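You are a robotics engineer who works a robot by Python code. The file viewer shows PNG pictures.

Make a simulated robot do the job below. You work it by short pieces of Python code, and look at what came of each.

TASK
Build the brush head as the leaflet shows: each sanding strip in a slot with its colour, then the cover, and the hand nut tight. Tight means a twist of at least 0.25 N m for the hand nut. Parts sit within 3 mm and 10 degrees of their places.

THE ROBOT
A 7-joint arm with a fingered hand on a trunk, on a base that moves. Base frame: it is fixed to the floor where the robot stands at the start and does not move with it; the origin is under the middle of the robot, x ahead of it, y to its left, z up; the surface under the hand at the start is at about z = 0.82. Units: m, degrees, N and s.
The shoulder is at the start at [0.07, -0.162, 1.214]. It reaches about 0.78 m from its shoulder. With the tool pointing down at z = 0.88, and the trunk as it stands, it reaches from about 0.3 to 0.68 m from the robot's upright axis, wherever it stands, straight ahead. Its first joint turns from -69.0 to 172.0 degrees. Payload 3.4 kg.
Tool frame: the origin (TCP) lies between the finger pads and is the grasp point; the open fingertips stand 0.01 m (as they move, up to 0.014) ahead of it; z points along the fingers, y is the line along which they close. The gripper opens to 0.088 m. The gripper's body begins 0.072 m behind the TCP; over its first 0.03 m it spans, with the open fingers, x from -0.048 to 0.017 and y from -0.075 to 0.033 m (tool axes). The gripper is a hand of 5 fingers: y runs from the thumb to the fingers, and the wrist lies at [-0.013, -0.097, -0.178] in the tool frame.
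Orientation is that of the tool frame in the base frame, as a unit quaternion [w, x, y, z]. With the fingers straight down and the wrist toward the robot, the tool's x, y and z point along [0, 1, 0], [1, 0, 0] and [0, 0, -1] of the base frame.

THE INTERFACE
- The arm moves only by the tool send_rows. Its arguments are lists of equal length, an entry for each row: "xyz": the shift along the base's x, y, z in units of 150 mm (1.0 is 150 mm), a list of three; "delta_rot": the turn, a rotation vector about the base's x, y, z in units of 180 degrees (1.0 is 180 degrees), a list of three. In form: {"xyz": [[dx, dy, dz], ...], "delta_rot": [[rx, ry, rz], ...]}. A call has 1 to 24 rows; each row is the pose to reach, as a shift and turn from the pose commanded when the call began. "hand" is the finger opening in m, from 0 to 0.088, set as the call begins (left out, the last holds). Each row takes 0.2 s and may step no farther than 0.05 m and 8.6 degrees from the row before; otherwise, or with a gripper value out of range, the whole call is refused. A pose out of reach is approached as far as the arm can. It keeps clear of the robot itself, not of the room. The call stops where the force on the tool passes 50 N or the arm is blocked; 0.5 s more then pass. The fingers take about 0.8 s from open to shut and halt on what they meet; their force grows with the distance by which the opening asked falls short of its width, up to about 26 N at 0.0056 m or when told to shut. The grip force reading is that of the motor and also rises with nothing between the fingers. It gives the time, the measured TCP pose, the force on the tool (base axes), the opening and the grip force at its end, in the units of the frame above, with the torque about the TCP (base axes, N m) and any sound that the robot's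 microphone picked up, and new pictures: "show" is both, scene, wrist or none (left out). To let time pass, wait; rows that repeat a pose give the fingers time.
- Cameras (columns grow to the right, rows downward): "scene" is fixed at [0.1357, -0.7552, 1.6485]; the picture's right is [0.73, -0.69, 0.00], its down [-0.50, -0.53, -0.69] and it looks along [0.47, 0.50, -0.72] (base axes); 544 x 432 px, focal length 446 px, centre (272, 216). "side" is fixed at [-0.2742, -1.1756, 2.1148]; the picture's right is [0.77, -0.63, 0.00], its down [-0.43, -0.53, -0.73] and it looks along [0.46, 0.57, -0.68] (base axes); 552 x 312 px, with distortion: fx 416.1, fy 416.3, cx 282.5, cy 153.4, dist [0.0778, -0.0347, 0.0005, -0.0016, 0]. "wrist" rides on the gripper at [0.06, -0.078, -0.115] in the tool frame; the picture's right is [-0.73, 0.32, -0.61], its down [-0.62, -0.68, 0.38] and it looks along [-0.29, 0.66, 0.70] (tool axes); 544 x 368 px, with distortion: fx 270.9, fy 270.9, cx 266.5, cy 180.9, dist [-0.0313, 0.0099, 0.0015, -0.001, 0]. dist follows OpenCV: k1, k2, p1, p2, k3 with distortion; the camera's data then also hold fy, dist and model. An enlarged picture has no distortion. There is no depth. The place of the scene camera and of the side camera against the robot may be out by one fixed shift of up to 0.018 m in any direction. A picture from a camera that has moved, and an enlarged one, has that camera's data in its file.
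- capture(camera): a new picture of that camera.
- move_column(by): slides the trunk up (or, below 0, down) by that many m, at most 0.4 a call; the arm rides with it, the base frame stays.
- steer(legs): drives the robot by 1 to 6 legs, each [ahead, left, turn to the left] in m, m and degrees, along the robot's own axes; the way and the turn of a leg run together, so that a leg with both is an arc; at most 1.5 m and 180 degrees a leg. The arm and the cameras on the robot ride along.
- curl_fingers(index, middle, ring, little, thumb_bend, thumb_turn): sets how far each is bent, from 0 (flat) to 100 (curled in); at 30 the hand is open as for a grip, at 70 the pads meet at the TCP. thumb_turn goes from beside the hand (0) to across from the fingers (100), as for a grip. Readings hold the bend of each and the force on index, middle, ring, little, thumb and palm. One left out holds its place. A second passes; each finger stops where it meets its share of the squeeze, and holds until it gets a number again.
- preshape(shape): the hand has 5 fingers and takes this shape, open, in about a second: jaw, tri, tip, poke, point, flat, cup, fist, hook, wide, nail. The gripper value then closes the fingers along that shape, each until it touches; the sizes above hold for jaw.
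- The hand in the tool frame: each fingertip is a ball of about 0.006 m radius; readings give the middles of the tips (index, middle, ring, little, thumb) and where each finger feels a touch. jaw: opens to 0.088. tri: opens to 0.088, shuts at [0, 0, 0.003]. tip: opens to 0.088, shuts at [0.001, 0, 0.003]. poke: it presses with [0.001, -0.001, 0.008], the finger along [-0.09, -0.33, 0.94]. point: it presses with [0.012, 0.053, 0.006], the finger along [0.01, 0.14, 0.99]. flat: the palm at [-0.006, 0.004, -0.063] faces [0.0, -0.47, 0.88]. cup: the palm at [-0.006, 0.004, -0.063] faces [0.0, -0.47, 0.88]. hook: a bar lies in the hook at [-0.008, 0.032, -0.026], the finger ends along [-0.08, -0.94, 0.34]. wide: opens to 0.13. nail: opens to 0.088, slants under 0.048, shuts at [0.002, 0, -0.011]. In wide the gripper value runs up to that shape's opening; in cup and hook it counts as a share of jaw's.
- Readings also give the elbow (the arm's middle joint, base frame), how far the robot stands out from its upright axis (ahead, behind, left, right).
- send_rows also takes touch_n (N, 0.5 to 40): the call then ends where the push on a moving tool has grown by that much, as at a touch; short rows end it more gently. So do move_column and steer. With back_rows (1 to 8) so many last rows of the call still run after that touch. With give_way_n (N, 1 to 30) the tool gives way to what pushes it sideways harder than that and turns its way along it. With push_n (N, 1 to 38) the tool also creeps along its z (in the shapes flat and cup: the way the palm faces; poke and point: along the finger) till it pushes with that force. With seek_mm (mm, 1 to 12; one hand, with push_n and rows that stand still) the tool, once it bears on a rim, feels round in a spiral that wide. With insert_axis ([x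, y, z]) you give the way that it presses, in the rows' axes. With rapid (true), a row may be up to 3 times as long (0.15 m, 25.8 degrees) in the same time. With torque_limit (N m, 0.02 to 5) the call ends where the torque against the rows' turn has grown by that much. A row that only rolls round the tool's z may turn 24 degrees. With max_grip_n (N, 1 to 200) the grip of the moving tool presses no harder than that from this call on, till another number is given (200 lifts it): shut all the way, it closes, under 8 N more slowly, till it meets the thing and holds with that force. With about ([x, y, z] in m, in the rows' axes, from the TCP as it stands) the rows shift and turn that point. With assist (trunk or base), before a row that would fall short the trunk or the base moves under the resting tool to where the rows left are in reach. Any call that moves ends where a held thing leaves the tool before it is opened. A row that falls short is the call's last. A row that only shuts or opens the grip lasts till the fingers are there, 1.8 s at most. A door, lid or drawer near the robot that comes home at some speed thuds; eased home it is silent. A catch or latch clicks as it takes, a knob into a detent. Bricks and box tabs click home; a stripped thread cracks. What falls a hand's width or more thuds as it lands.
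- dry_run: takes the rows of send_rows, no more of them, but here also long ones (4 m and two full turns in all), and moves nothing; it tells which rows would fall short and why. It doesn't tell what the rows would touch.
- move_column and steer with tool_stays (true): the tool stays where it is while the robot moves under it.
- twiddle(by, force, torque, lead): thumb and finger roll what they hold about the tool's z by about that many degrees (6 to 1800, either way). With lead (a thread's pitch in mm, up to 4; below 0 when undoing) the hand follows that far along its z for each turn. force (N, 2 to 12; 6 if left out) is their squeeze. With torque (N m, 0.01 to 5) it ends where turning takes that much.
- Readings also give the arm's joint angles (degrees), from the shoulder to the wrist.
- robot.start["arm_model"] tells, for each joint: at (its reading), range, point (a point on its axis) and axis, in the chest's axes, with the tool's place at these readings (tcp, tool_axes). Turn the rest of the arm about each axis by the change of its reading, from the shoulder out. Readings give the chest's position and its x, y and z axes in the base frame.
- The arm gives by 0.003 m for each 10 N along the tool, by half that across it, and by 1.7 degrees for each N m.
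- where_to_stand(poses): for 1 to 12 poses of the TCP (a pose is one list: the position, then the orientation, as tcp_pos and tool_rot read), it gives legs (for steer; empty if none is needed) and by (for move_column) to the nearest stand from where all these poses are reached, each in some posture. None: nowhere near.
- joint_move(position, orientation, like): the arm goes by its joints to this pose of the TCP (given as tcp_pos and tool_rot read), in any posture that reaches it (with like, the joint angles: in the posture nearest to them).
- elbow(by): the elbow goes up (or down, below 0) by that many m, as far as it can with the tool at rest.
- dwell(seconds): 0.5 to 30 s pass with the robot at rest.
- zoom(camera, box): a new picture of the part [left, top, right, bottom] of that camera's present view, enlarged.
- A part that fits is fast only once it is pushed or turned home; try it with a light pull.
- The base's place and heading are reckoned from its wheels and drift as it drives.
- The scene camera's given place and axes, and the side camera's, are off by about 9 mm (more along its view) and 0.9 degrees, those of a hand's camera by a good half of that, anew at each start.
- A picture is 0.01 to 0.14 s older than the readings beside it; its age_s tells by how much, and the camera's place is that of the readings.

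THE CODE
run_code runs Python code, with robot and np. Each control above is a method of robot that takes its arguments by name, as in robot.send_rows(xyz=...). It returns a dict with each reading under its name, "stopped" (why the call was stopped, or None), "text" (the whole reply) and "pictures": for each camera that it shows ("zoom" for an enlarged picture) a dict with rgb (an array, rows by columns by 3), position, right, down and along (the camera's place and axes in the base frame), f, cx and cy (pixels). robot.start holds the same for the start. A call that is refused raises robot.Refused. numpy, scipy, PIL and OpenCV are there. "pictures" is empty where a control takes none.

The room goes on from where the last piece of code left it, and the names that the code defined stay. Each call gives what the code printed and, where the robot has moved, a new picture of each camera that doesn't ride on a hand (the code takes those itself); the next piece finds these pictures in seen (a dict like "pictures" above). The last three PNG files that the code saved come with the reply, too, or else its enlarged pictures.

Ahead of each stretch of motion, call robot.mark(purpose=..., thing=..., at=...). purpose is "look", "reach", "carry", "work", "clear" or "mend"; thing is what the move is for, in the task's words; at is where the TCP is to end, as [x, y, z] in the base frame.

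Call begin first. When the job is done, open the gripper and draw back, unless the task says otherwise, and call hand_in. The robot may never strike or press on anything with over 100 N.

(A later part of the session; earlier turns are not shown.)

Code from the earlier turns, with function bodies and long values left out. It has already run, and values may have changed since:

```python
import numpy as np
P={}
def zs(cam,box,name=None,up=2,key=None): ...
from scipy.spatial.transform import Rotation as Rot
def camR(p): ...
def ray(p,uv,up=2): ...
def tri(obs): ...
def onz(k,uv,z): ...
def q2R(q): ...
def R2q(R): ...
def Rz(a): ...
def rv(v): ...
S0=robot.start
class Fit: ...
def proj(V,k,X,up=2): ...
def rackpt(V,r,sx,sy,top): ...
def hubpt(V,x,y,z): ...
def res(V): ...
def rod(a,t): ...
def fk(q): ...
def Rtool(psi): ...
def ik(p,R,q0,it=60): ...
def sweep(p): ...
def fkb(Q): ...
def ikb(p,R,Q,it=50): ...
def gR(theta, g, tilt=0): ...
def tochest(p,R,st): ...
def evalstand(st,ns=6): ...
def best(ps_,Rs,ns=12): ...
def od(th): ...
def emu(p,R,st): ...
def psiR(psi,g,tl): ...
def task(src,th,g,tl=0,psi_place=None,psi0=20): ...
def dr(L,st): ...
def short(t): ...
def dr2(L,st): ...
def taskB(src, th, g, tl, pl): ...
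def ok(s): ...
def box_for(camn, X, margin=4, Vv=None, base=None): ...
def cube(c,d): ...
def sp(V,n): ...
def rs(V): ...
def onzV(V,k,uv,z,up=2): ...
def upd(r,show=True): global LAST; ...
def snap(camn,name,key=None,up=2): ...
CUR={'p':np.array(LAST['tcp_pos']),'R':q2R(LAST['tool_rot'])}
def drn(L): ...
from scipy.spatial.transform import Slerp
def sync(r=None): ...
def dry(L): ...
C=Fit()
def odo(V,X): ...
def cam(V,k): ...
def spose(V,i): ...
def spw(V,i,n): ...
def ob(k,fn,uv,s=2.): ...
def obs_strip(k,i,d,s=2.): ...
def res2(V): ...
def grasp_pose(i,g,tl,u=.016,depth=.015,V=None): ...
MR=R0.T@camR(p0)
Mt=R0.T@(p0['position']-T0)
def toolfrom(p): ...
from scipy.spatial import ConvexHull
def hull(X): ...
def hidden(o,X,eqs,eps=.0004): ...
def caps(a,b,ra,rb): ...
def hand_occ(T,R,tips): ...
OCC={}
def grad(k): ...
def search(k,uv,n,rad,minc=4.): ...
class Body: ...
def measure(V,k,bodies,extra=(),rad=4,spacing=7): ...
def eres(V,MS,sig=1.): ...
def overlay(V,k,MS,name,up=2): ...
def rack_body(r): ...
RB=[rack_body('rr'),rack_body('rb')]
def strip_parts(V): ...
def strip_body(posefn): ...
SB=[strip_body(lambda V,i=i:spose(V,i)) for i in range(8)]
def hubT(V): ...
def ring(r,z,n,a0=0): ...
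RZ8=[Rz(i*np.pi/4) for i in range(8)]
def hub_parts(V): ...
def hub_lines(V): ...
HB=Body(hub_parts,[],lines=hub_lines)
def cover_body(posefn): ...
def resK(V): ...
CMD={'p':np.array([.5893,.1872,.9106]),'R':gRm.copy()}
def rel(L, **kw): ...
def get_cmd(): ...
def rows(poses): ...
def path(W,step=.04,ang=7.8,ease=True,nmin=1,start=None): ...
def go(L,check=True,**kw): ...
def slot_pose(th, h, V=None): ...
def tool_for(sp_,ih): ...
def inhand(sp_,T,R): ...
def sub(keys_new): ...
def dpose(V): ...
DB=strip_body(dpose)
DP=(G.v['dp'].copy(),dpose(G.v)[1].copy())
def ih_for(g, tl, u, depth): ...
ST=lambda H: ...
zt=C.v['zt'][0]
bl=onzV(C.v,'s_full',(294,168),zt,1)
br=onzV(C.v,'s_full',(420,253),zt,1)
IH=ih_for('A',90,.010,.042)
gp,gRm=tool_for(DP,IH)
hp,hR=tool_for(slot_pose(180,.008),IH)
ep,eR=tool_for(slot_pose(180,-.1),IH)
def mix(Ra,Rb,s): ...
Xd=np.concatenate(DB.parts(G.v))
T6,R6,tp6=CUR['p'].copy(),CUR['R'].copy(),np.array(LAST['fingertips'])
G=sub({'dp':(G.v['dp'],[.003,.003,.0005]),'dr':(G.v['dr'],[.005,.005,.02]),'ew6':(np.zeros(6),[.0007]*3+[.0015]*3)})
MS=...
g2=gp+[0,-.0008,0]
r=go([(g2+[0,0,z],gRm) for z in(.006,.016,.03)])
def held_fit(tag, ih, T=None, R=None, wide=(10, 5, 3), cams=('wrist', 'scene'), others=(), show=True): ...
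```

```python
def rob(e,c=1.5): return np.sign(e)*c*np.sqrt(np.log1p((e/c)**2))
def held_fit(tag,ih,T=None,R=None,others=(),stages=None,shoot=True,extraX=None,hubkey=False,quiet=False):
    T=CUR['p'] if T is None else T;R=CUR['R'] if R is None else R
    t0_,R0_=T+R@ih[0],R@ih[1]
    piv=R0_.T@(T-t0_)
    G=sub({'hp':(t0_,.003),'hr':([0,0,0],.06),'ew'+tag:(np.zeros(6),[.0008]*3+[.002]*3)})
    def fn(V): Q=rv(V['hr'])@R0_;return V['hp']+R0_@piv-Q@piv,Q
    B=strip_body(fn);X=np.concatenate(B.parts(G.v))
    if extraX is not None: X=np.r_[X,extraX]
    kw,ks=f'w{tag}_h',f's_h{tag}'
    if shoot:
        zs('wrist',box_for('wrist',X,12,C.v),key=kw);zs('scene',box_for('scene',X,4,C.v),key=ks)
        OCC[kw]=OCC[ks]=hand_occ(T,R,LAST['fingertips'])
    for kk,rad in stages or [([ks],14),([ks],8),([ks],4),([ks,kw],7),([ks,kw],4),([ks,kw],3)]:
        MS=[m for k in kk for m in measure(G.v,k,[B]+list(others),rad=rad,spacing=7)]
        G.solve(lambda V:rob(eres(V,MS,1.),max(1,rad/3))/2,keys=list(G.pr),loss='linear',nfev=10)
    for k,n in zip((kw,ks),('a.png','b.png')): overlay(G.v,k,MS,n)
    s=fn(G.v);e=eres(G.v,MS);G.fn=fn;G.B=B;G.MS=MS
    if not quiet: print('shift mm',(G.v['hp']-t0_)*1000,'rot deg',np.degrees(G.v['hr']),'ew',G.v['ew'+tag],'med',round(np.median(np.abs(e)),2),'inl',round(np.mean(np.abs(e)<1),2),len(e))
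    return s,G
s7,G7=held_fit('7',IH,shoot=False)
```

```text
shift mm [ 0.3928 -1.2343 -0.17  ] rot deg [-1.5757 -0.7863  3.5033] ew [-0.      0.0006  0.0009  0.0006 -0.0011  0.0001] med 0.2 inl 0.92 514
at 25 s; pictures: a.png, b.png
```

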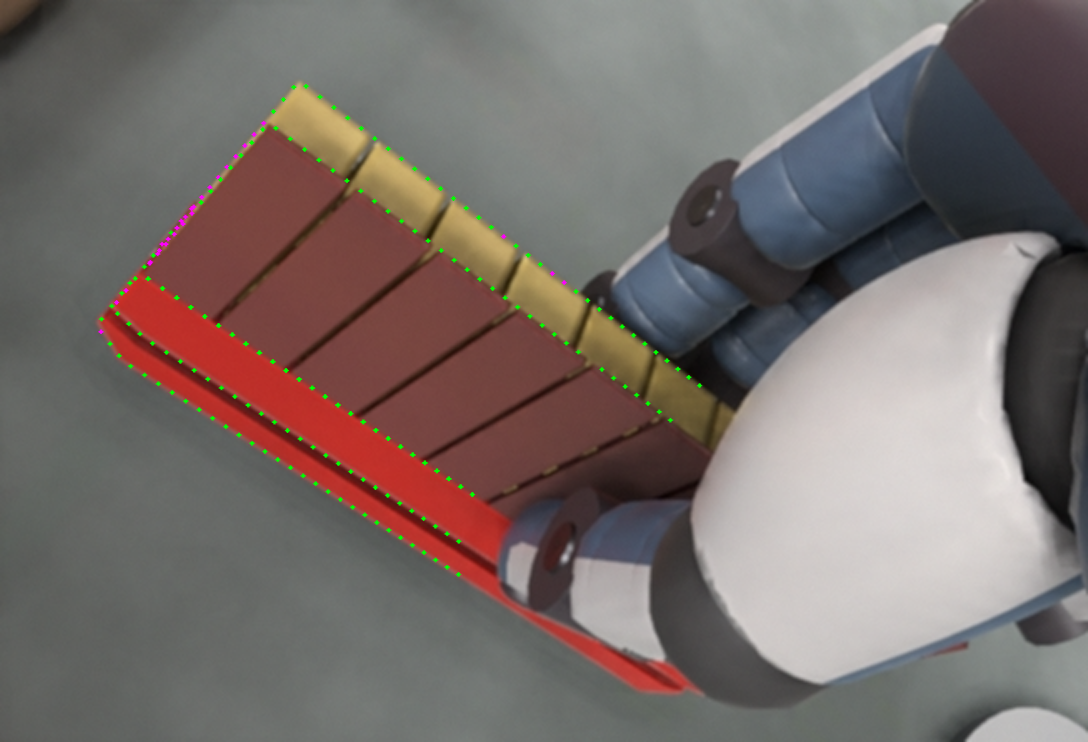

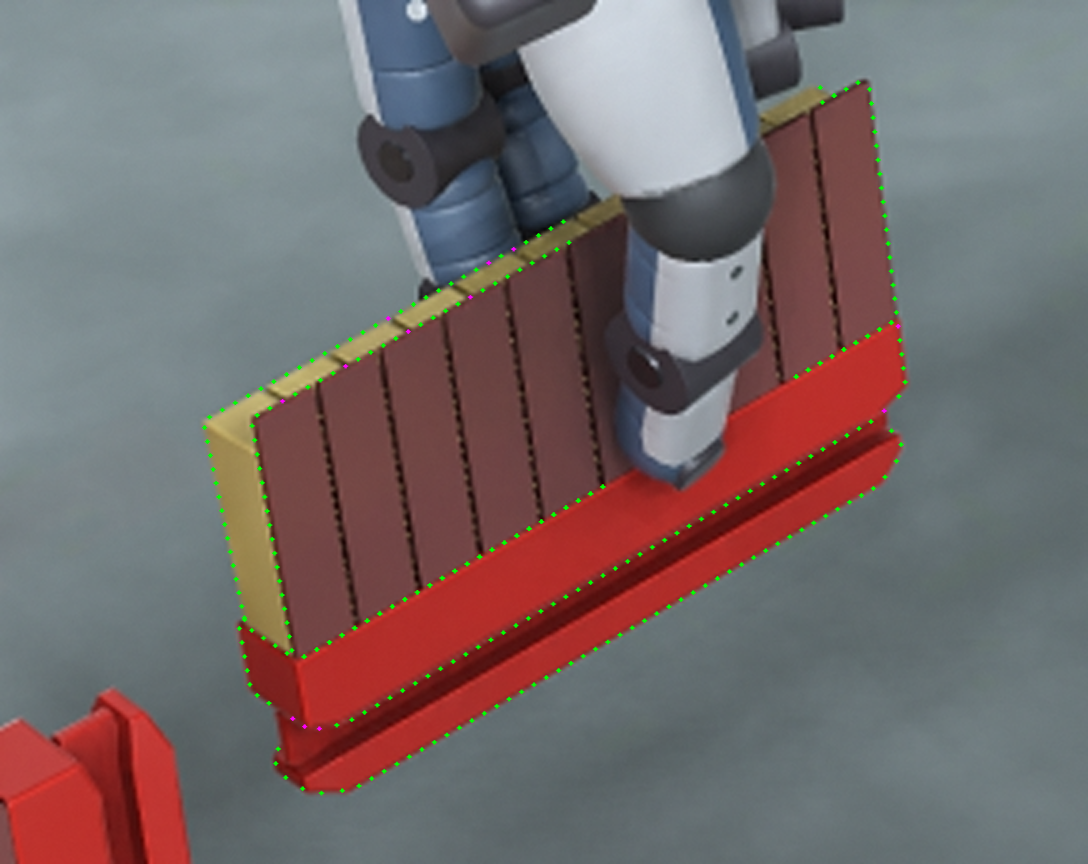

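```python
INRACK={0,2,3,4,5,6,7};PLACED=[]
def obstacles():
    V=C.v;E={}
    for i in INRACK: E[f'st{i}']=ConvexHull(np.concatenate(SB[i].parts(V))).equations
    for th in PLACED:
        t,R=slot_pose(th,-V['L'][0]);E[f'pl{th}']=ConvexHull(t+np.concatenate(strip_parts(V))@R.T).equations
    hp_=hub_parts(V);E['hub']=ConvexHull(hp_[0]).equations;E['stud']=ConvexHull(hp_[1]).equations
    for n,b in zip(('rackR','rackB'),RB): E[n]=ConvexHull(b.parts(V)[0]).equations
    E['leaf']=ConvexHull(np.array([bl,br,[.952,-.103,1.09],[.97,-.514,1.09],[.97,-.1,.82],[.98,-.52,.82]])).equations
    E['table']=ConvexHull(cube([.8,-.14,.80],[.32,.55,.021])).equations
    return E
HANDS=[((.06,-.078,-.115),.028),((.03,-.07,-.12),.025),((-.013,-.097,-.178),.06),((-.013,-.06,-.125),.045),((-.015,-.01,-.08),.035),((-.025,.015,-.04),.02),((0,-.03,-.04),.015),((0,.032,-.025),.014),((-.013,-.13,-.22),.055)]
def clearance(L,ih=None,skip=(),w=.012):
    E=obstacles();res={}
    pts=np.array([h[0] for h in HANDS]+[(.007,w/2+.006,.003),(-.007,w/2+.006,.003),(0,-w/2-.007,.003)]);rad=np.array([h[1] for h in HANDS]+[.006,.006,.007])
    sets={'hand':(pts,rad)}
    if ih is not None:
        g=np.array([(u,0,-w_) for u in(-.023,0,.018,.035) for w_ in np.linspace(0,.099,6)]);sets['held']=(ih[0]+g@ih[1].T,np.zeros(len(g)))
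    L=[(CMD['p'],CMD['R'])]+list(L);L2=[]
    for a,b in zip(L[:-1],L[1:]): L2+=[((a[0]+b[0])/2,mix(a[1],b[1],.5)),b]
    for j,(p,R) in enumerate(L2):
        for sn,(x,r_) in sets.items():
            X=p+x@R.T
            for n,eq in E.items():
                if n in skip: continue
                d=((X@eq[:,:3].T+eq[:,3]).max(1)-r_).min()
                if d<res.get((sn,n),(1,))[0]: res[(sn,n)]=(d,j//2)
    return {f'{k[0]}-{k[1]}':(round(v[0]*1000),v[1]) for k,v in res.items() if v[0]<.025}
IH=inhand(s7,(CUR['p']+CMD['p'])/2,CMD['R'])
hp,hR=tool_for(slot_pose(180,.008),IH);ep,eR=tool_for(slot_pose(180,-.1),IH);a=CMD['p'];Ra=CMD['R']
L=path([(np.array([.735,.135,.94]),mix(Ra,hR,.05)),(np.array([.70,.085,1.015]),mix(Ra,hR,.25)),(np.array([.64,0,1.06]),mix(Ra,hR,.62)),(hp+[0,.035,.012],mix(Ra,hR,.97)),(hp,hR)],step=.032,ang=7)
print(len(L),clearance(L,IH),clearance([(hp,hR),(ep,eR)]),dry(L+[(hp+[0,0,-.05],hR),(ep,eR)]))
```

```text
17 {'held-hub': (8, 16), 'held-stud': (22, 16)} {'hand-hub': (13, 1), 'hand-table': (22, 1)} OK
at 25 s; pictures: scene, side
```

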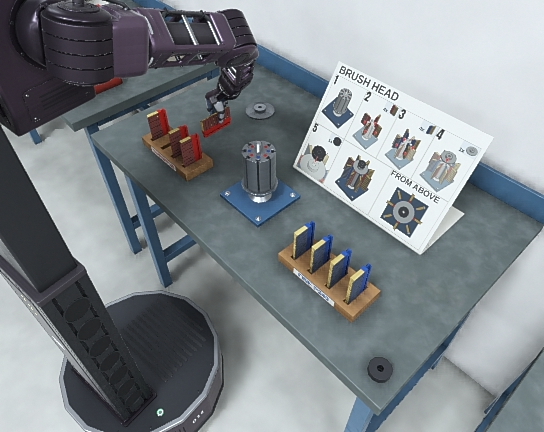

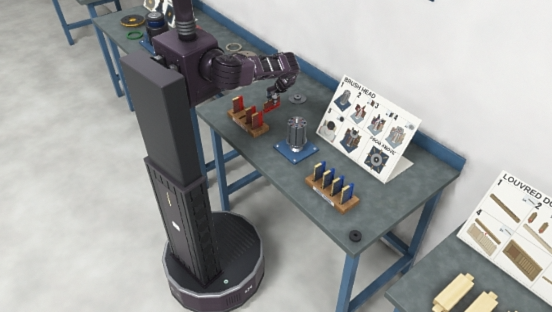

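```python
robot.mark(purpose='carry',thing='red sanding strip',at=ep.tolist())
r=go(L)
def foot_err(s,th,V=None):
    V=V or C.v;t,R=slot_pose(th,0,V);f=np.array([-(V['fb'][0]+V['ff'][0])/2,0,-V['L'][0]])
    e=R.T@((s[0]+s[1]@f)-(t+R@f));rot=np.degrees(Rot.from_matrix(R.T@s[1]).as_rotvec())
    print('foot (radial,tang,up) mm',np.round(e*1000,2),'rot (about u,v,w) deg',np.round(rot,2));return e,rot
HT=lambda:cube(hubT(C.v)[0],[.03,.03,.001])
if not r['stopped']:
    s8,G8=held_fit('8',IH,others=[HB],extraX=HT());foot_err(s8,180)
    snap('wrist','c.png')
```

```text
t 29.5 stop None tcp [0.6026, -0.1287, 1.0408] q [0.701, 0.007, 0.713, 0.032] F [-0.2, -0.2, -0.4] T [0.02, -0.02, -0.01] w 0.0032 g 12.1 ff [7.7, 5.2, 0.0, 0.0, 12.9, 0.2] J [51.3, 67.9, -134.6, 122.3, -95.7, -73.9, 49.0]
shift mm [ 0.3423  1.4093 -0.4543] rot deg [ 2.6352 -0.2649 -1.0889] ew [-0.0007  0.0004 -0.0009 -0.0005  0.0006  0.0005] med 0.56 inl 0.71 420
foot (radial,tang,up) mm [-2.51 -2.27  6.69] rot (about u,v,w) deg [-2.15  0.27 -1.01]
at 29 s; pictures: scene, side, a.png, b.png, c.png
```

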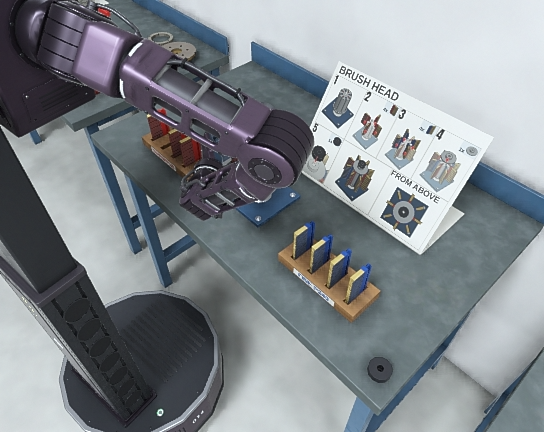

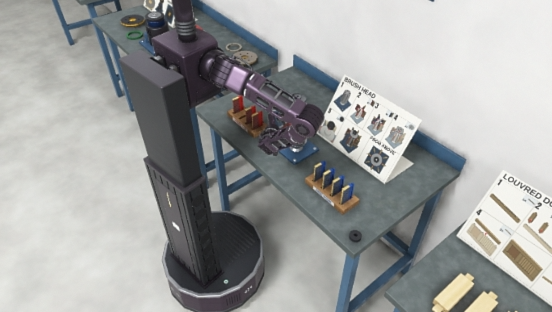

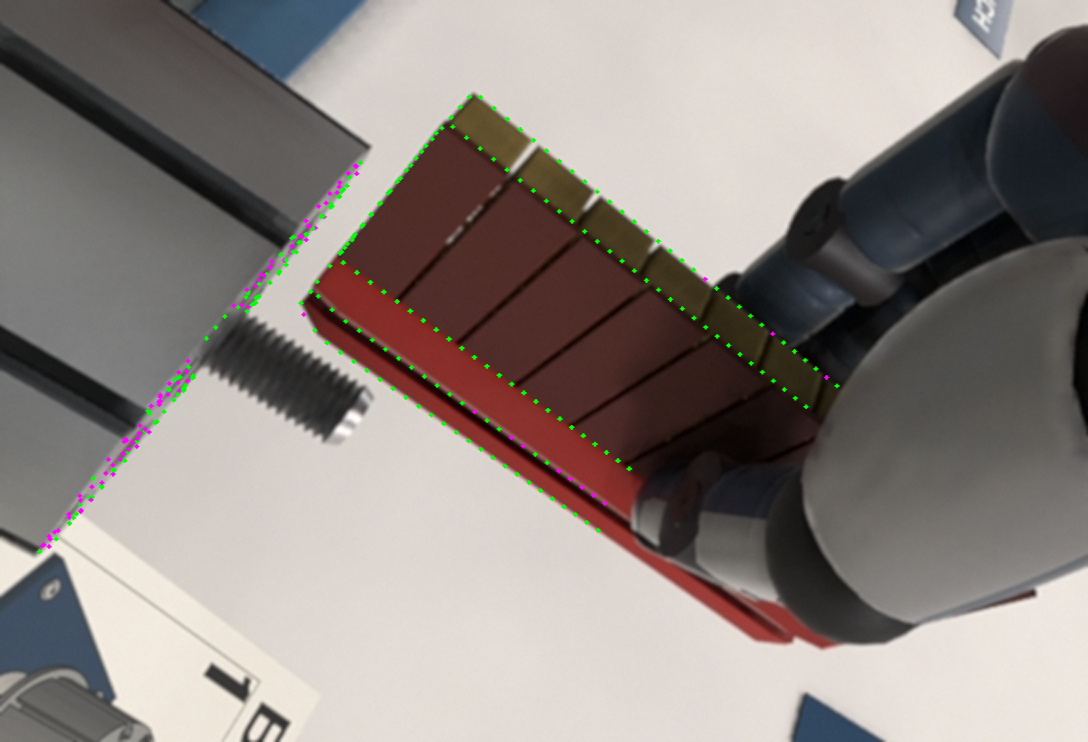

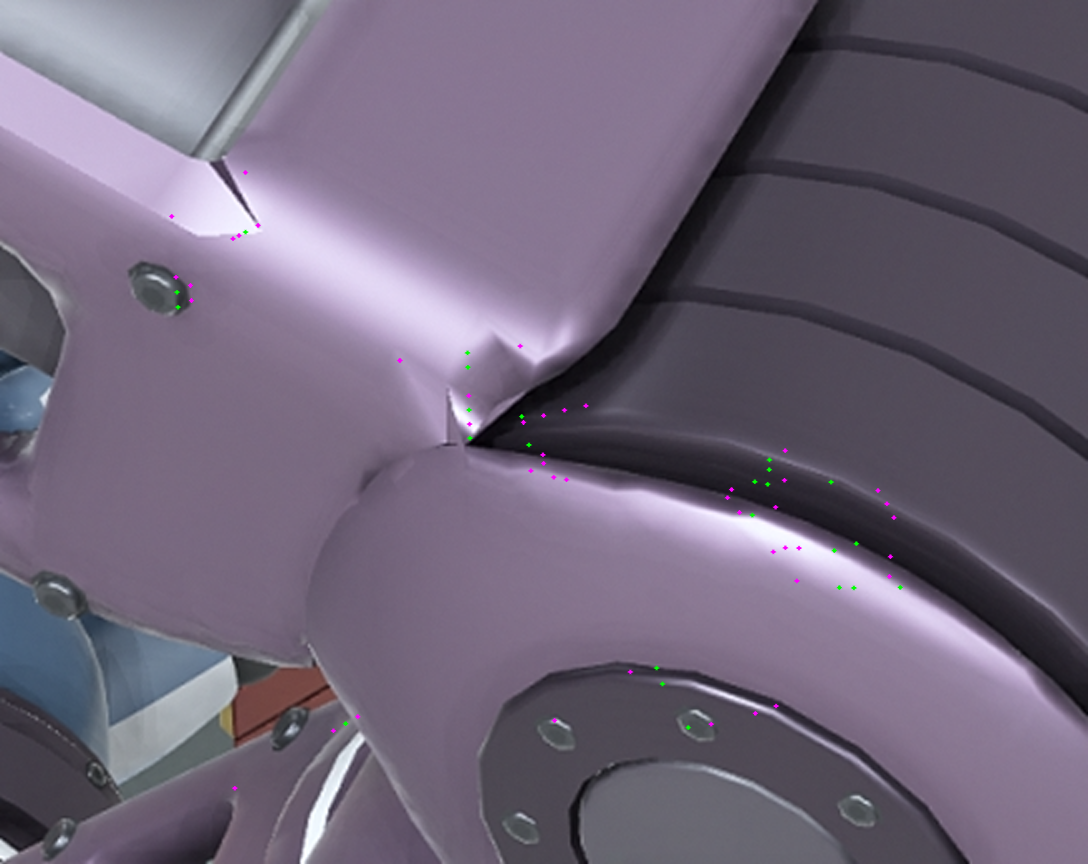

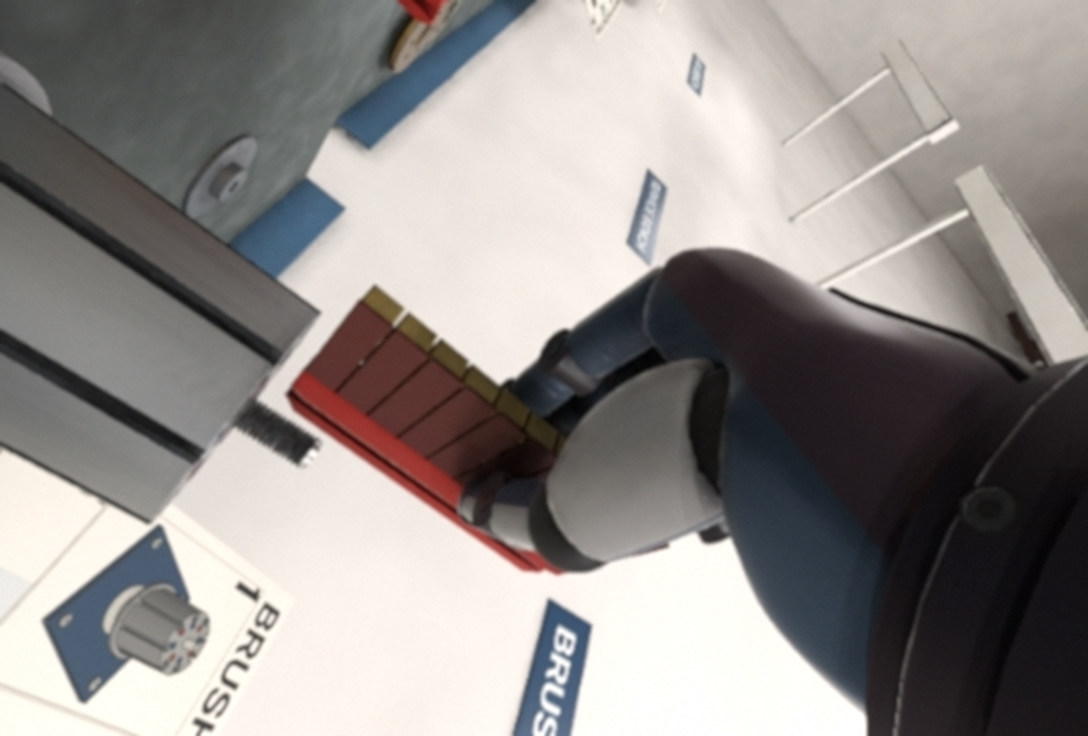

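```python
def hubside_body(kref):
    # upright edges of the slots' mouths, and the drum's outline as seen from picture kref
    def lines(V):
        t,R=hubT(V);a,b,w,nw,r,dr_=V['slot'];rr=np.sqrt(r*r-nw*nw)+.00012;X=[];E=[]
        o,_=cam(V,kref);d=R.T@(o-t);ang=np.arctan2(d[1],d[0]);da=np.arccos(r/np.hypot(d[0],d[1]))
        for s in(-1,1): X+=[(r*np.cos(ang+s*da),r*np.sin(ang+s*da),z) for z in(-.001,-.098)];E.append((len(X)-2,len(X)-1))
        for i,Q in enumerate(RZ8):
            rel_=(ang-i*np.pi/4+np.pi)%(2*np.pi)-np.pi
            for s in(-1,1):
                X+=[Q@np.array([rr,s*nw,z]) for z in(-.001,-.098)]
                if abs(rel_)<da-.25 and s*rel_>0: E.append((len(X)-2,len(X)-1))
        return t+np.array(X)@R.T,E
    return Body(hub_parts,[],lines=lines)
def hubrim_lines(V):
    X,E=hub_lines(V);return X,[e for e in E if e[0]%28>=20]
HR_=Body(hub_parts,[],lines=hubrim_lines)
zs('wrist',[0,30,175,270],key='w8_hub');OCC['w8_hub']=OCC['w8_h']
zs('wrist',[85,60,135,112],key='w8_cov')
zs('side',box_for('side',np.r_[HT(),cube(CUR['p'],[.03,.03,.06])],6,{**C.v,'d_t':np.zeros(3),'d_r':np.zeros(3)}),'c.png',key='d_8')
# strip in the wrist camera's frame, from the check after the lift
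o7,Rc7=cam(G7.v,'w7_h');IC=(Rc7.T@(s7[0]-o7),Rc7.T@s7[1])
def wrist_fit(tag,IC,keys,hubs,st=.0006,sr=.02,rads=(8,4,3,3)):
    G=sub({'ct':([0,0,0],st),'cr':([0,0,0],sr),'ew'+tag:(np.zeros(6),[.001]*3+[.002]*3)})
    piv=IC[1].T@(rv(C.v['w_r']).T@(MR.T@(np.array([0,0,.003])-Mt)-C.v['w_t'])-IC[0])
    def fn(V):
        o,Rc=cam(V,keys[0]);Q=IC[1]@rv(V['cr']);return o+Rc@(IC[0]+IC[1]@(piv+V['ct'])-Q@piv),Rc@Q
    B=strip_body(fn)
    for rad in rads:
        MS=[m for k in keys for m in measure(G.v,k,[B]+hubs,rad=rad,spacing=7)]
        G.solve(lambda V:rob(eres(V,MS,1.),max(1,rad/3))/2,keys=list(G.pr),loss='linear',nfev=10)
    e=eres(G.v,MS);print({k:G.v[k] for k in G.pr},'med',round(np.median(np.abs(e)),2),'inl',round(np.mean(np.abs(e)<1),2))
    for k,n in zip(keys,('a.png','b.png')): overlay(G.v,k,MS,n)
    G.MS=MS;G.fn=fn
    return fn(G.v),G
s8,G8=wrist_fit('8',IC,['w8_h','w8_hub'],[hubside_body('w8_h')]);foot_err(s8,180)
s8,G8=wrist_fit('8',IC,['w8_h','w8_hub'],[hubside_body('w8_h')],st=.003,sr=.06);foot_err(s8,180)
foot_err((CUR['p']+CUR['R']@IH[0],CUR['R']@IH[1]),180)
```

```text
{'ct': array([-0.0002, -0.0001, -0.0004]), 'cr': array([-0.0448,  0.0084, -0.0183]), 'ew8': array([ 0.0003, -0.0002,  0.    ,  0.0007,  0.0004,  0.0005])} med 0.32 inl 0.97
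foot (radial,tang,up) mm [-3.74 -1.83  7.67] rot (about u,v,w) deg [-2.21  0.18 -1.05]
{'ct': array([-0.0008, -0.0004, -0.0004]), 'cr': array([-0.0471,  0.0106, -0.0227]), 'ew8': array([ 0.0003, -0.0002,  0.    ,  0.0007,  0.0004,  0.0005])} med 0.3 inl 0.98
foot (radial,tang,up) mm [-4.49 -2.2   7.76] rot (about u,v,w) deg [-2.34  0.31 -1.3 ]
foot (radial,tang,up) mm [-1.88  1.2   7.05] rot (about u,v,w) deg [ 0.49 -0.02  0.08]
at 29 s; pictures: c.png, a.png, b.png
```

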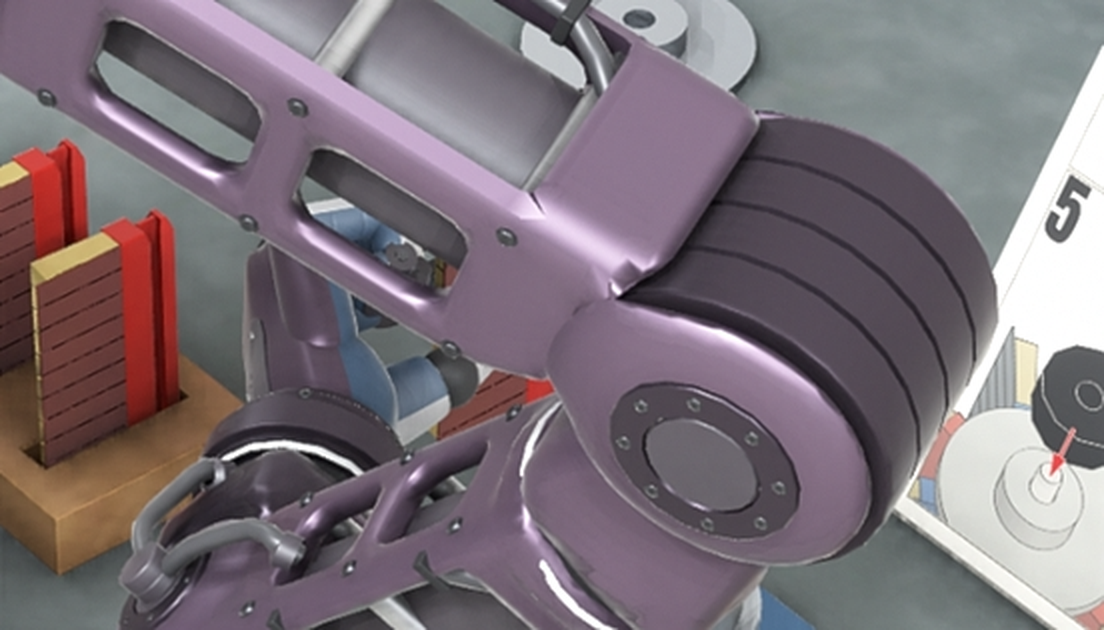

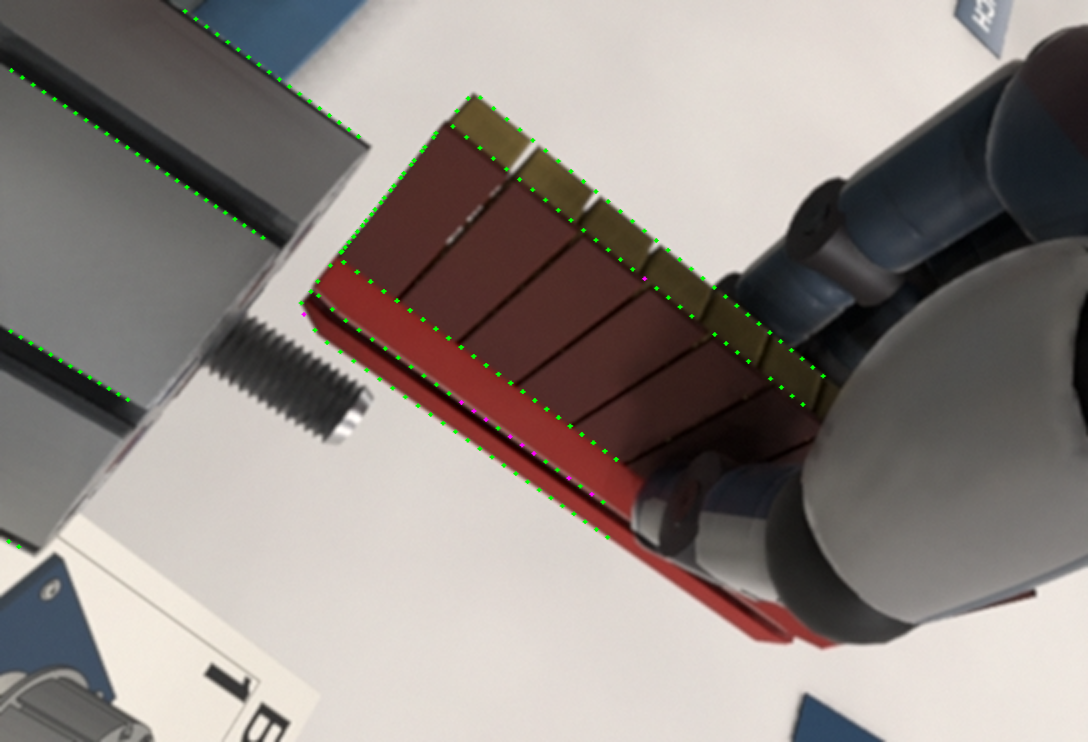

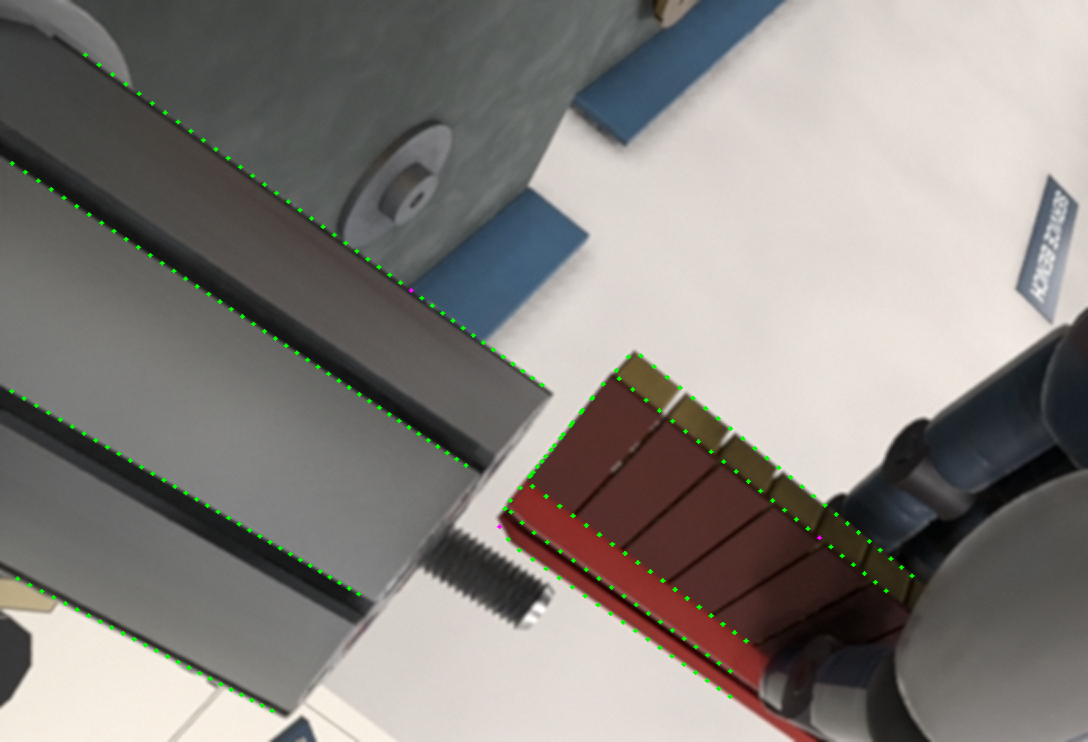

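```python
s8,G8=wrist_fit('8',IC,['w8_h','w8_hub'],[hubside_body('w8_h')])
def correct(s,th,h):
    ih=inhand(s,CMD['p'],CMD['R']);return tool_for(slot_pose(th,h),ih),ih
(tp,tR),IH=correct(s8,180,.002);print(tp-CMD['p'])
o_,Rc_=cam(G8.v,'w8_h');IC=(Rc_.T@(s8[0]-o_),Rc_.T@s8[1])
r=go(path([(tp,tR)],nmin=2))
def wshots(tag):
    s=(CMD['p']+CMD['R']@IH[0],CMD['R']@IH[1]);X=s[0]+np.concatenate(strip_parts(C.v))@s[1].T
    zs('wrist',box_for('wrist',np.r_[X,HT()],12,C.v),key=f'w{tag}_h');zs('wrist',box_for('wrist',hub_parts(C.v)[0],8,C.v),key=f'w{tag}_hub')
    OCC[f'w{tag}_h']=OCC[f'w{tag}_hub']=hand_occ(CUR['p'],CUR['R'],LAST['fingertips']);return [f'w{tag}_h',f'w{tag}_hub']
ks=wshots('9');s9,G9=wrist_fit('9',IC,ks,[hubside_body(ks[0])],st=.0003,sr=.01);foot_err(s9,180)
```

```text
{'ct': array([-0.0002, -0.0001, -0.0004]), 'cr': array([-0.0448,  0.0084, -0.0183]), 'ew8': array([ 0.0003, -0.0002,  0.    ,  0.0007,  0.0004,  0.0005])} med 0.32 inl 0.97
[-0.0036 -0.0003 -0.0056]
t 30.2 stop None tcp [0.5977, -0.1283, 1.0345] q [0.699, -0.013, 0.714, 0.026] F [-0.5, 0.0, -0.6] T [0.01, -0.05, 0.02] w 0.0033 g 12.0 ff [7.9, 5.4, 0.1, 0.0, 13.1, 0.0] J [48.1, 68.8, -131.2, 121.5, -96.9, -70.9, 48.4]
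{'ct': array([-0.0002,  0.0002,  0.    ]), 'cr': array([ 0.0308, -0.0038,  0.0016]), 'ew9': array([ 0.0004,  0.0005,  0.    ,  0.0014,  0.0007, -0.0009])} med 0.41 inl 0.92
foot (radial,tang,up) mm [0.72 1.31 1.11] rot (about u,v,w) deg [ 1.55 -0.3   0.31]
at 30 s; pictures: scene, side, a.png, b.png
```

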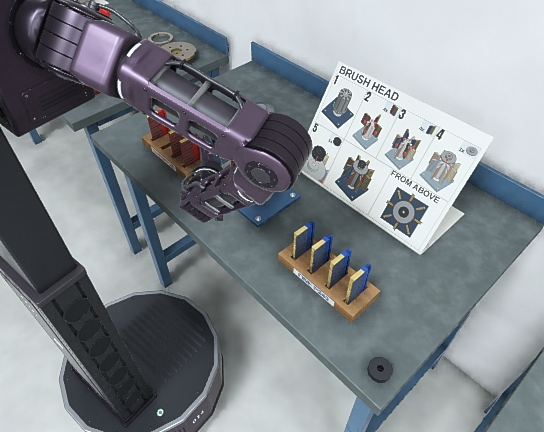

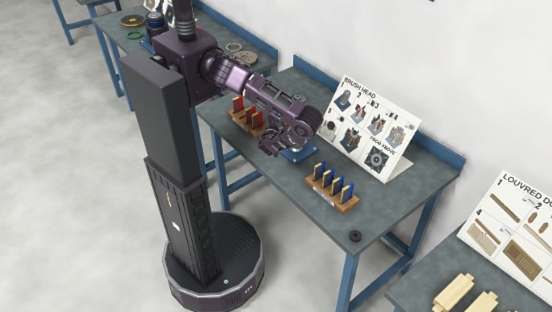

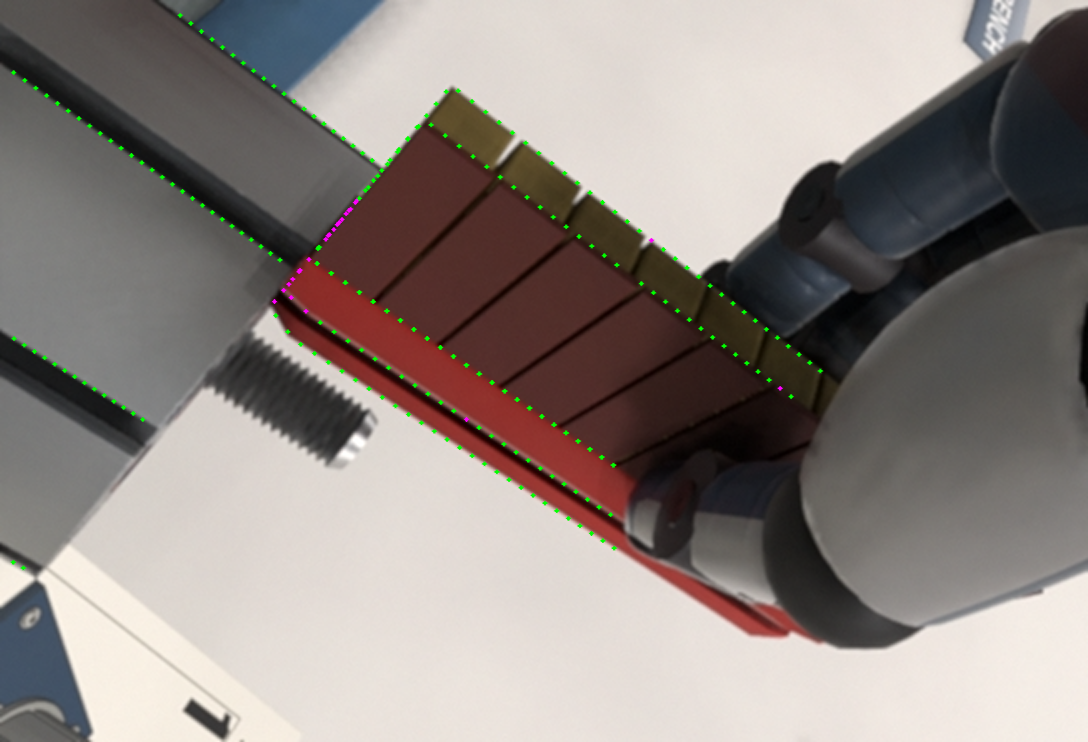

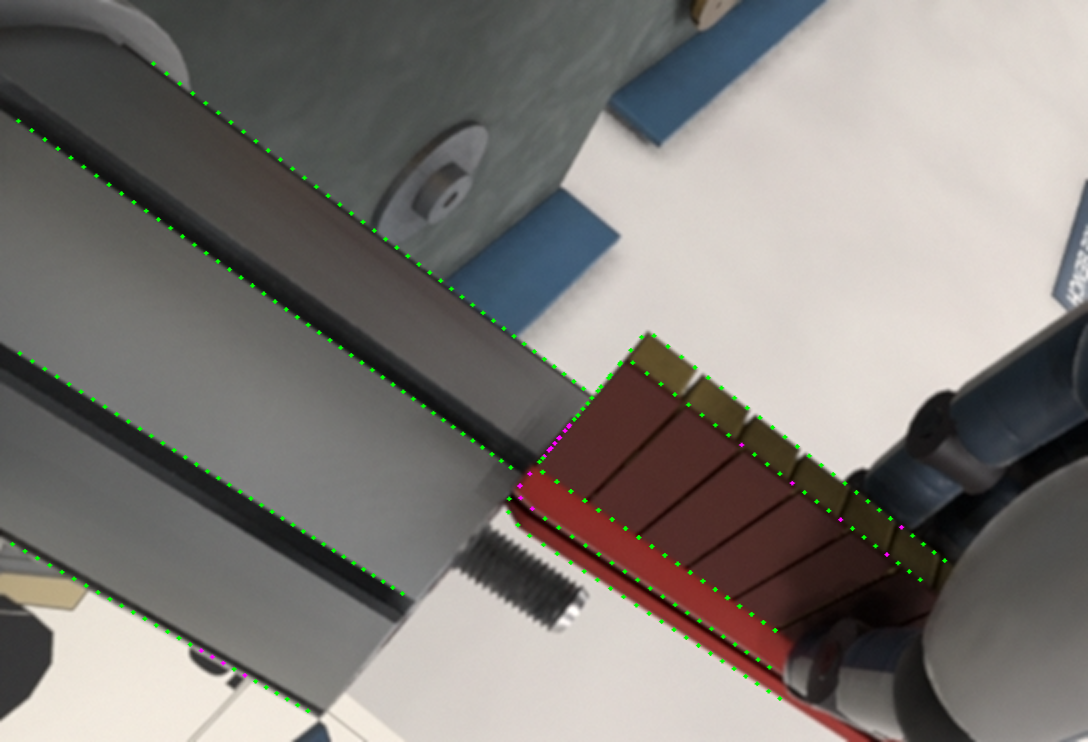

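```python
ks=wshots('10');s10,G10=wrist_fit('10',IC,ks,[hubside_body(ks[0])],st=.0003,sr=.03);e,rot=foot_err(s10,180)
t_,Rs_=slot_pose(180,0)
Rn=rv(Rs_@np.radians([-.6*rot[0],0,0]))@CMD['R'];a=CMD['p']-Rs_@np.array([e[0],0,0])
robot.mark(purpose='work',thing='red sanding strip',at=(a-[0,0,.1]).tolist())
r=go([(a+[0,0,z],Rn) for z in(0,-.003,-.007,-.011,-.016,-.021)],touch_n=6)
ks=wshots('11');s11,G11=wrist_fit('11',IC,ks,[hubside_body(ks[0])],st=.0005,sr=.03);e,rot=foot_err(s11,180)
```

```text
{'ct': array([-0.0001,  0.0002, -0.0002]), 'cr': array([ 0.0406, -0.0153,  0.0038]), 'ew10': array([ 0.0004,  0.0005, -0.    ,  0.0014,  0.0007, -0.0009])} med 0.41 inl 0.93
foot (radial,tang,up) mm [1.4  1.76 0.61] rot (about u,v,w) deg [ 2.11 -0.96  0.43]
t 31.8 stop None tcp [0.5988, -0.1269, 1.0151] q [0.701, -0.007, 0.712, 0.035] F [-0.4, -0.3, -0.9] T [0.0, 0.03, -0.02] w 0.0033 g 11.6 ff [7.7, 5.6, 0.1, 0.1, 13.2, 0.0] J [36.7, 67.5, -119.2, 116.1, -100.1, -69.4, 51.7]
{'ct': array([-0.0002,  0.0002, -0.0003]), 'cr': array([ 0.0455, -0.0186,  0.0001]), 'ew11': array([-0.    , -0.0004, -0.    ,  0.0009,  0.0005, -0.0003])} med 0.35 inl 0.92
foot (radial,tang,up) mm [  0.49   0.31 -20.88] rot (about u,v,w) deg [ 1.17 -0.76  0.17]
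at 32 s; pictures: scene, side, a.png, b.png
```

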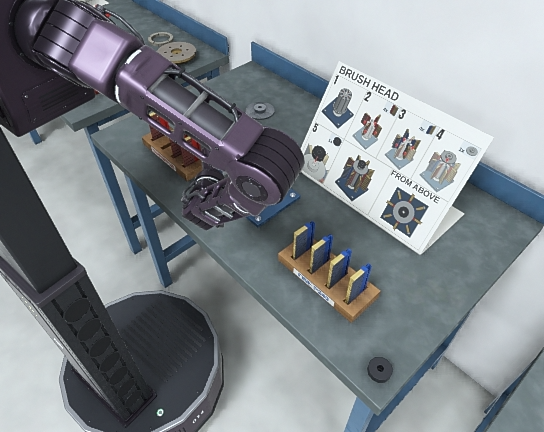

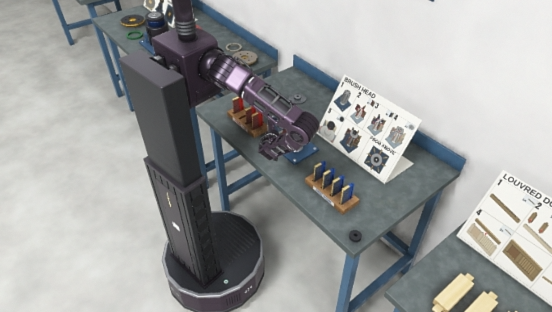

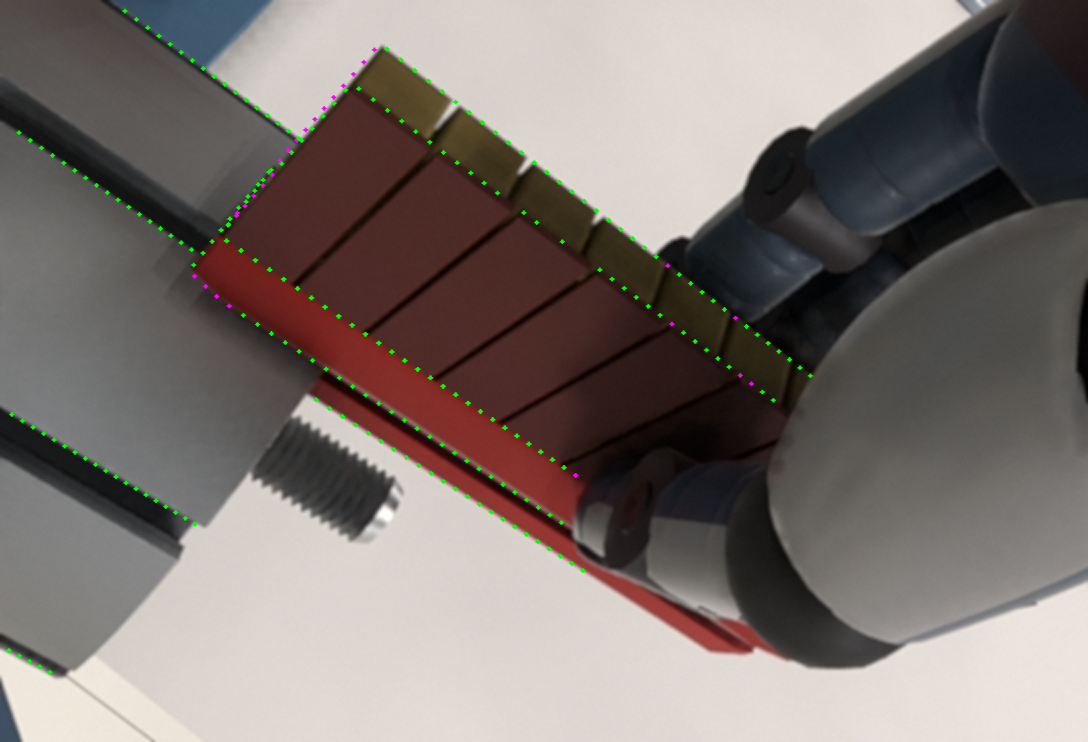

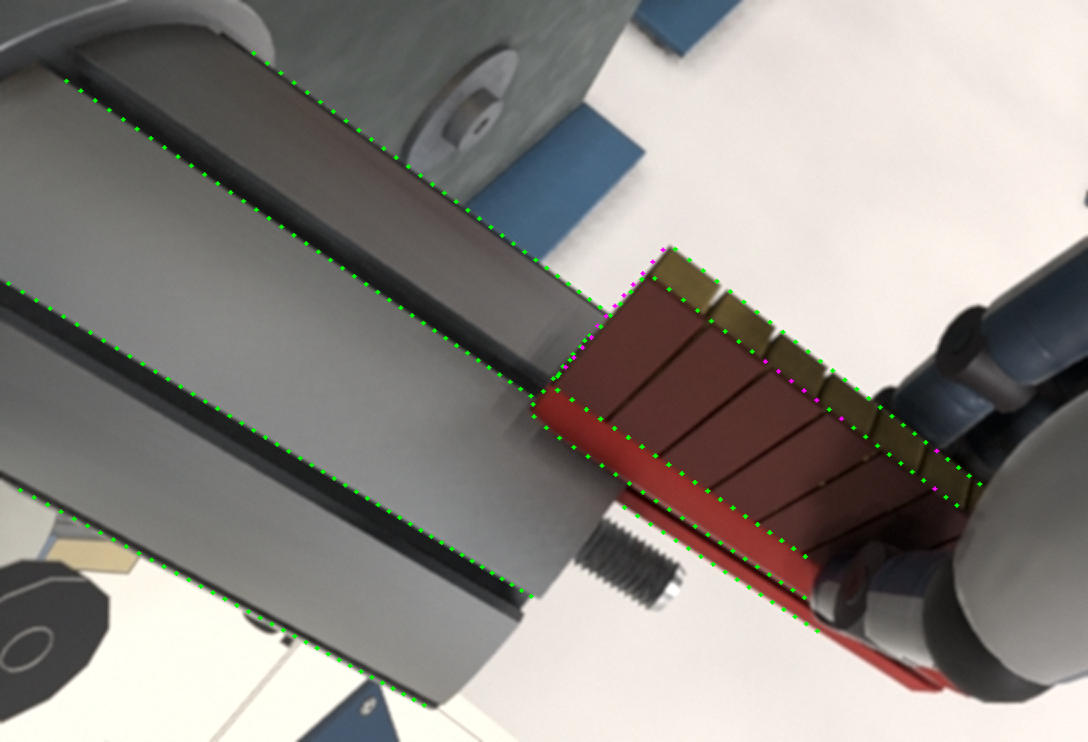

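```python
(ep,eR),IH=correct(s11,180,-.103)
a=CMD['p'].copy();L=[(np.r_[ep[:2],z],eR) for z in np.r_[np.linspace(a[2]-.01,ep[2]+.008,8),ep[2]+.004,ep[2]]]
r=go(L,touch_n=6)
ks=wshots('12');s12,G12=wrist_fit('12',IC,ks,[hubside_body(ks[0])],st=.001,sr=.03);e,rot=foot_err(s12,180);snap('wrist','c.png');print(r['text'])
```

```text
t 35.5 stop None tcp [0.5982, -0.1287, 0.9338] q [0.705, 0.005, 0.708, 0.039] F [-0.2, -0.5, 3.1] T [0.03, -0.06, 0.0] w 0.0031 g 12.0 ff [7.3, 6.0, 0.0, 0.0, 12.9, 0.1] J [16.9, 56.8, -99.7, 93.7, -108.6, -69.9, 62.9]
{'ct': array([-0.0003, -0.0001,  0.0008]), 'cr': array([0.0403, 0.0011, 0.0085]), 'ew12': array([-0.    , -0.0004, -0.    ,  0.0013,  0.0004, -0.0004])} med 0.21 inl 0.94
foot (radial,tang,up) mm [  0.09  -0.13 -98.91] rot (about u,v,w) deg [-0.37  0.96  0.2 ]
time_s: 35.5
tcp_pos: [0.5982, -0.1287, 0.9338]
tool_rot: [0.705, 0.005, 0.708, 0.039]
contact_force: [-0.2, -0.5, 3.1]
wrist_torque: [0.03, -0.06, 0.0]
gripper_width: 0.0031
grip_force: 12.0
shape: tri
bend: [68.0, 69.0, 100.0, 100.0, 65.0, 100.0]
finger forces: [7.3, 6.0, 0.0, 0.0, 12.9, 0.1]
fingertips: [[0.0076, 0.006, 0.0032], [-0.008, 0.0061, 0.0036], [-0.0217, -0.0037, -0.0555], [-0.0311, -0.0047, -0.0589], [-0.0011, -0.0114, 0.0025]]
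touch: [[0.0064, 0.0032, 0.0043], [-0.0087, 0.0044, 0.003], -, -, [0.0, -0.0086, 0.003]]
joint angles: [16.9, 56.8, -99.7, 93.7, -108.6, -69.9, 62.9]
elbow: [0.4226, -0.3655, 1.1668]
joints allow a turn about the tool's z of: [60.0, -240.0]
trunk travel left (down, up): [-0.839, 0.101]
robot x, y, heading: [0.2424, 0.0135, 7.8]
stands out: [0.342, 0.261, 0.261, 0.474]
chest position: [0.2448, 0.0133, 1.3529]
chest axes: [[0.9902, 0.1399, 0.0007], [-0.1399, 0.9902, 0.0018], [-0.0005, -0.0019, 1.0]]
at 36 s; pictures: scene, side, a.png, b.png, c.png
```

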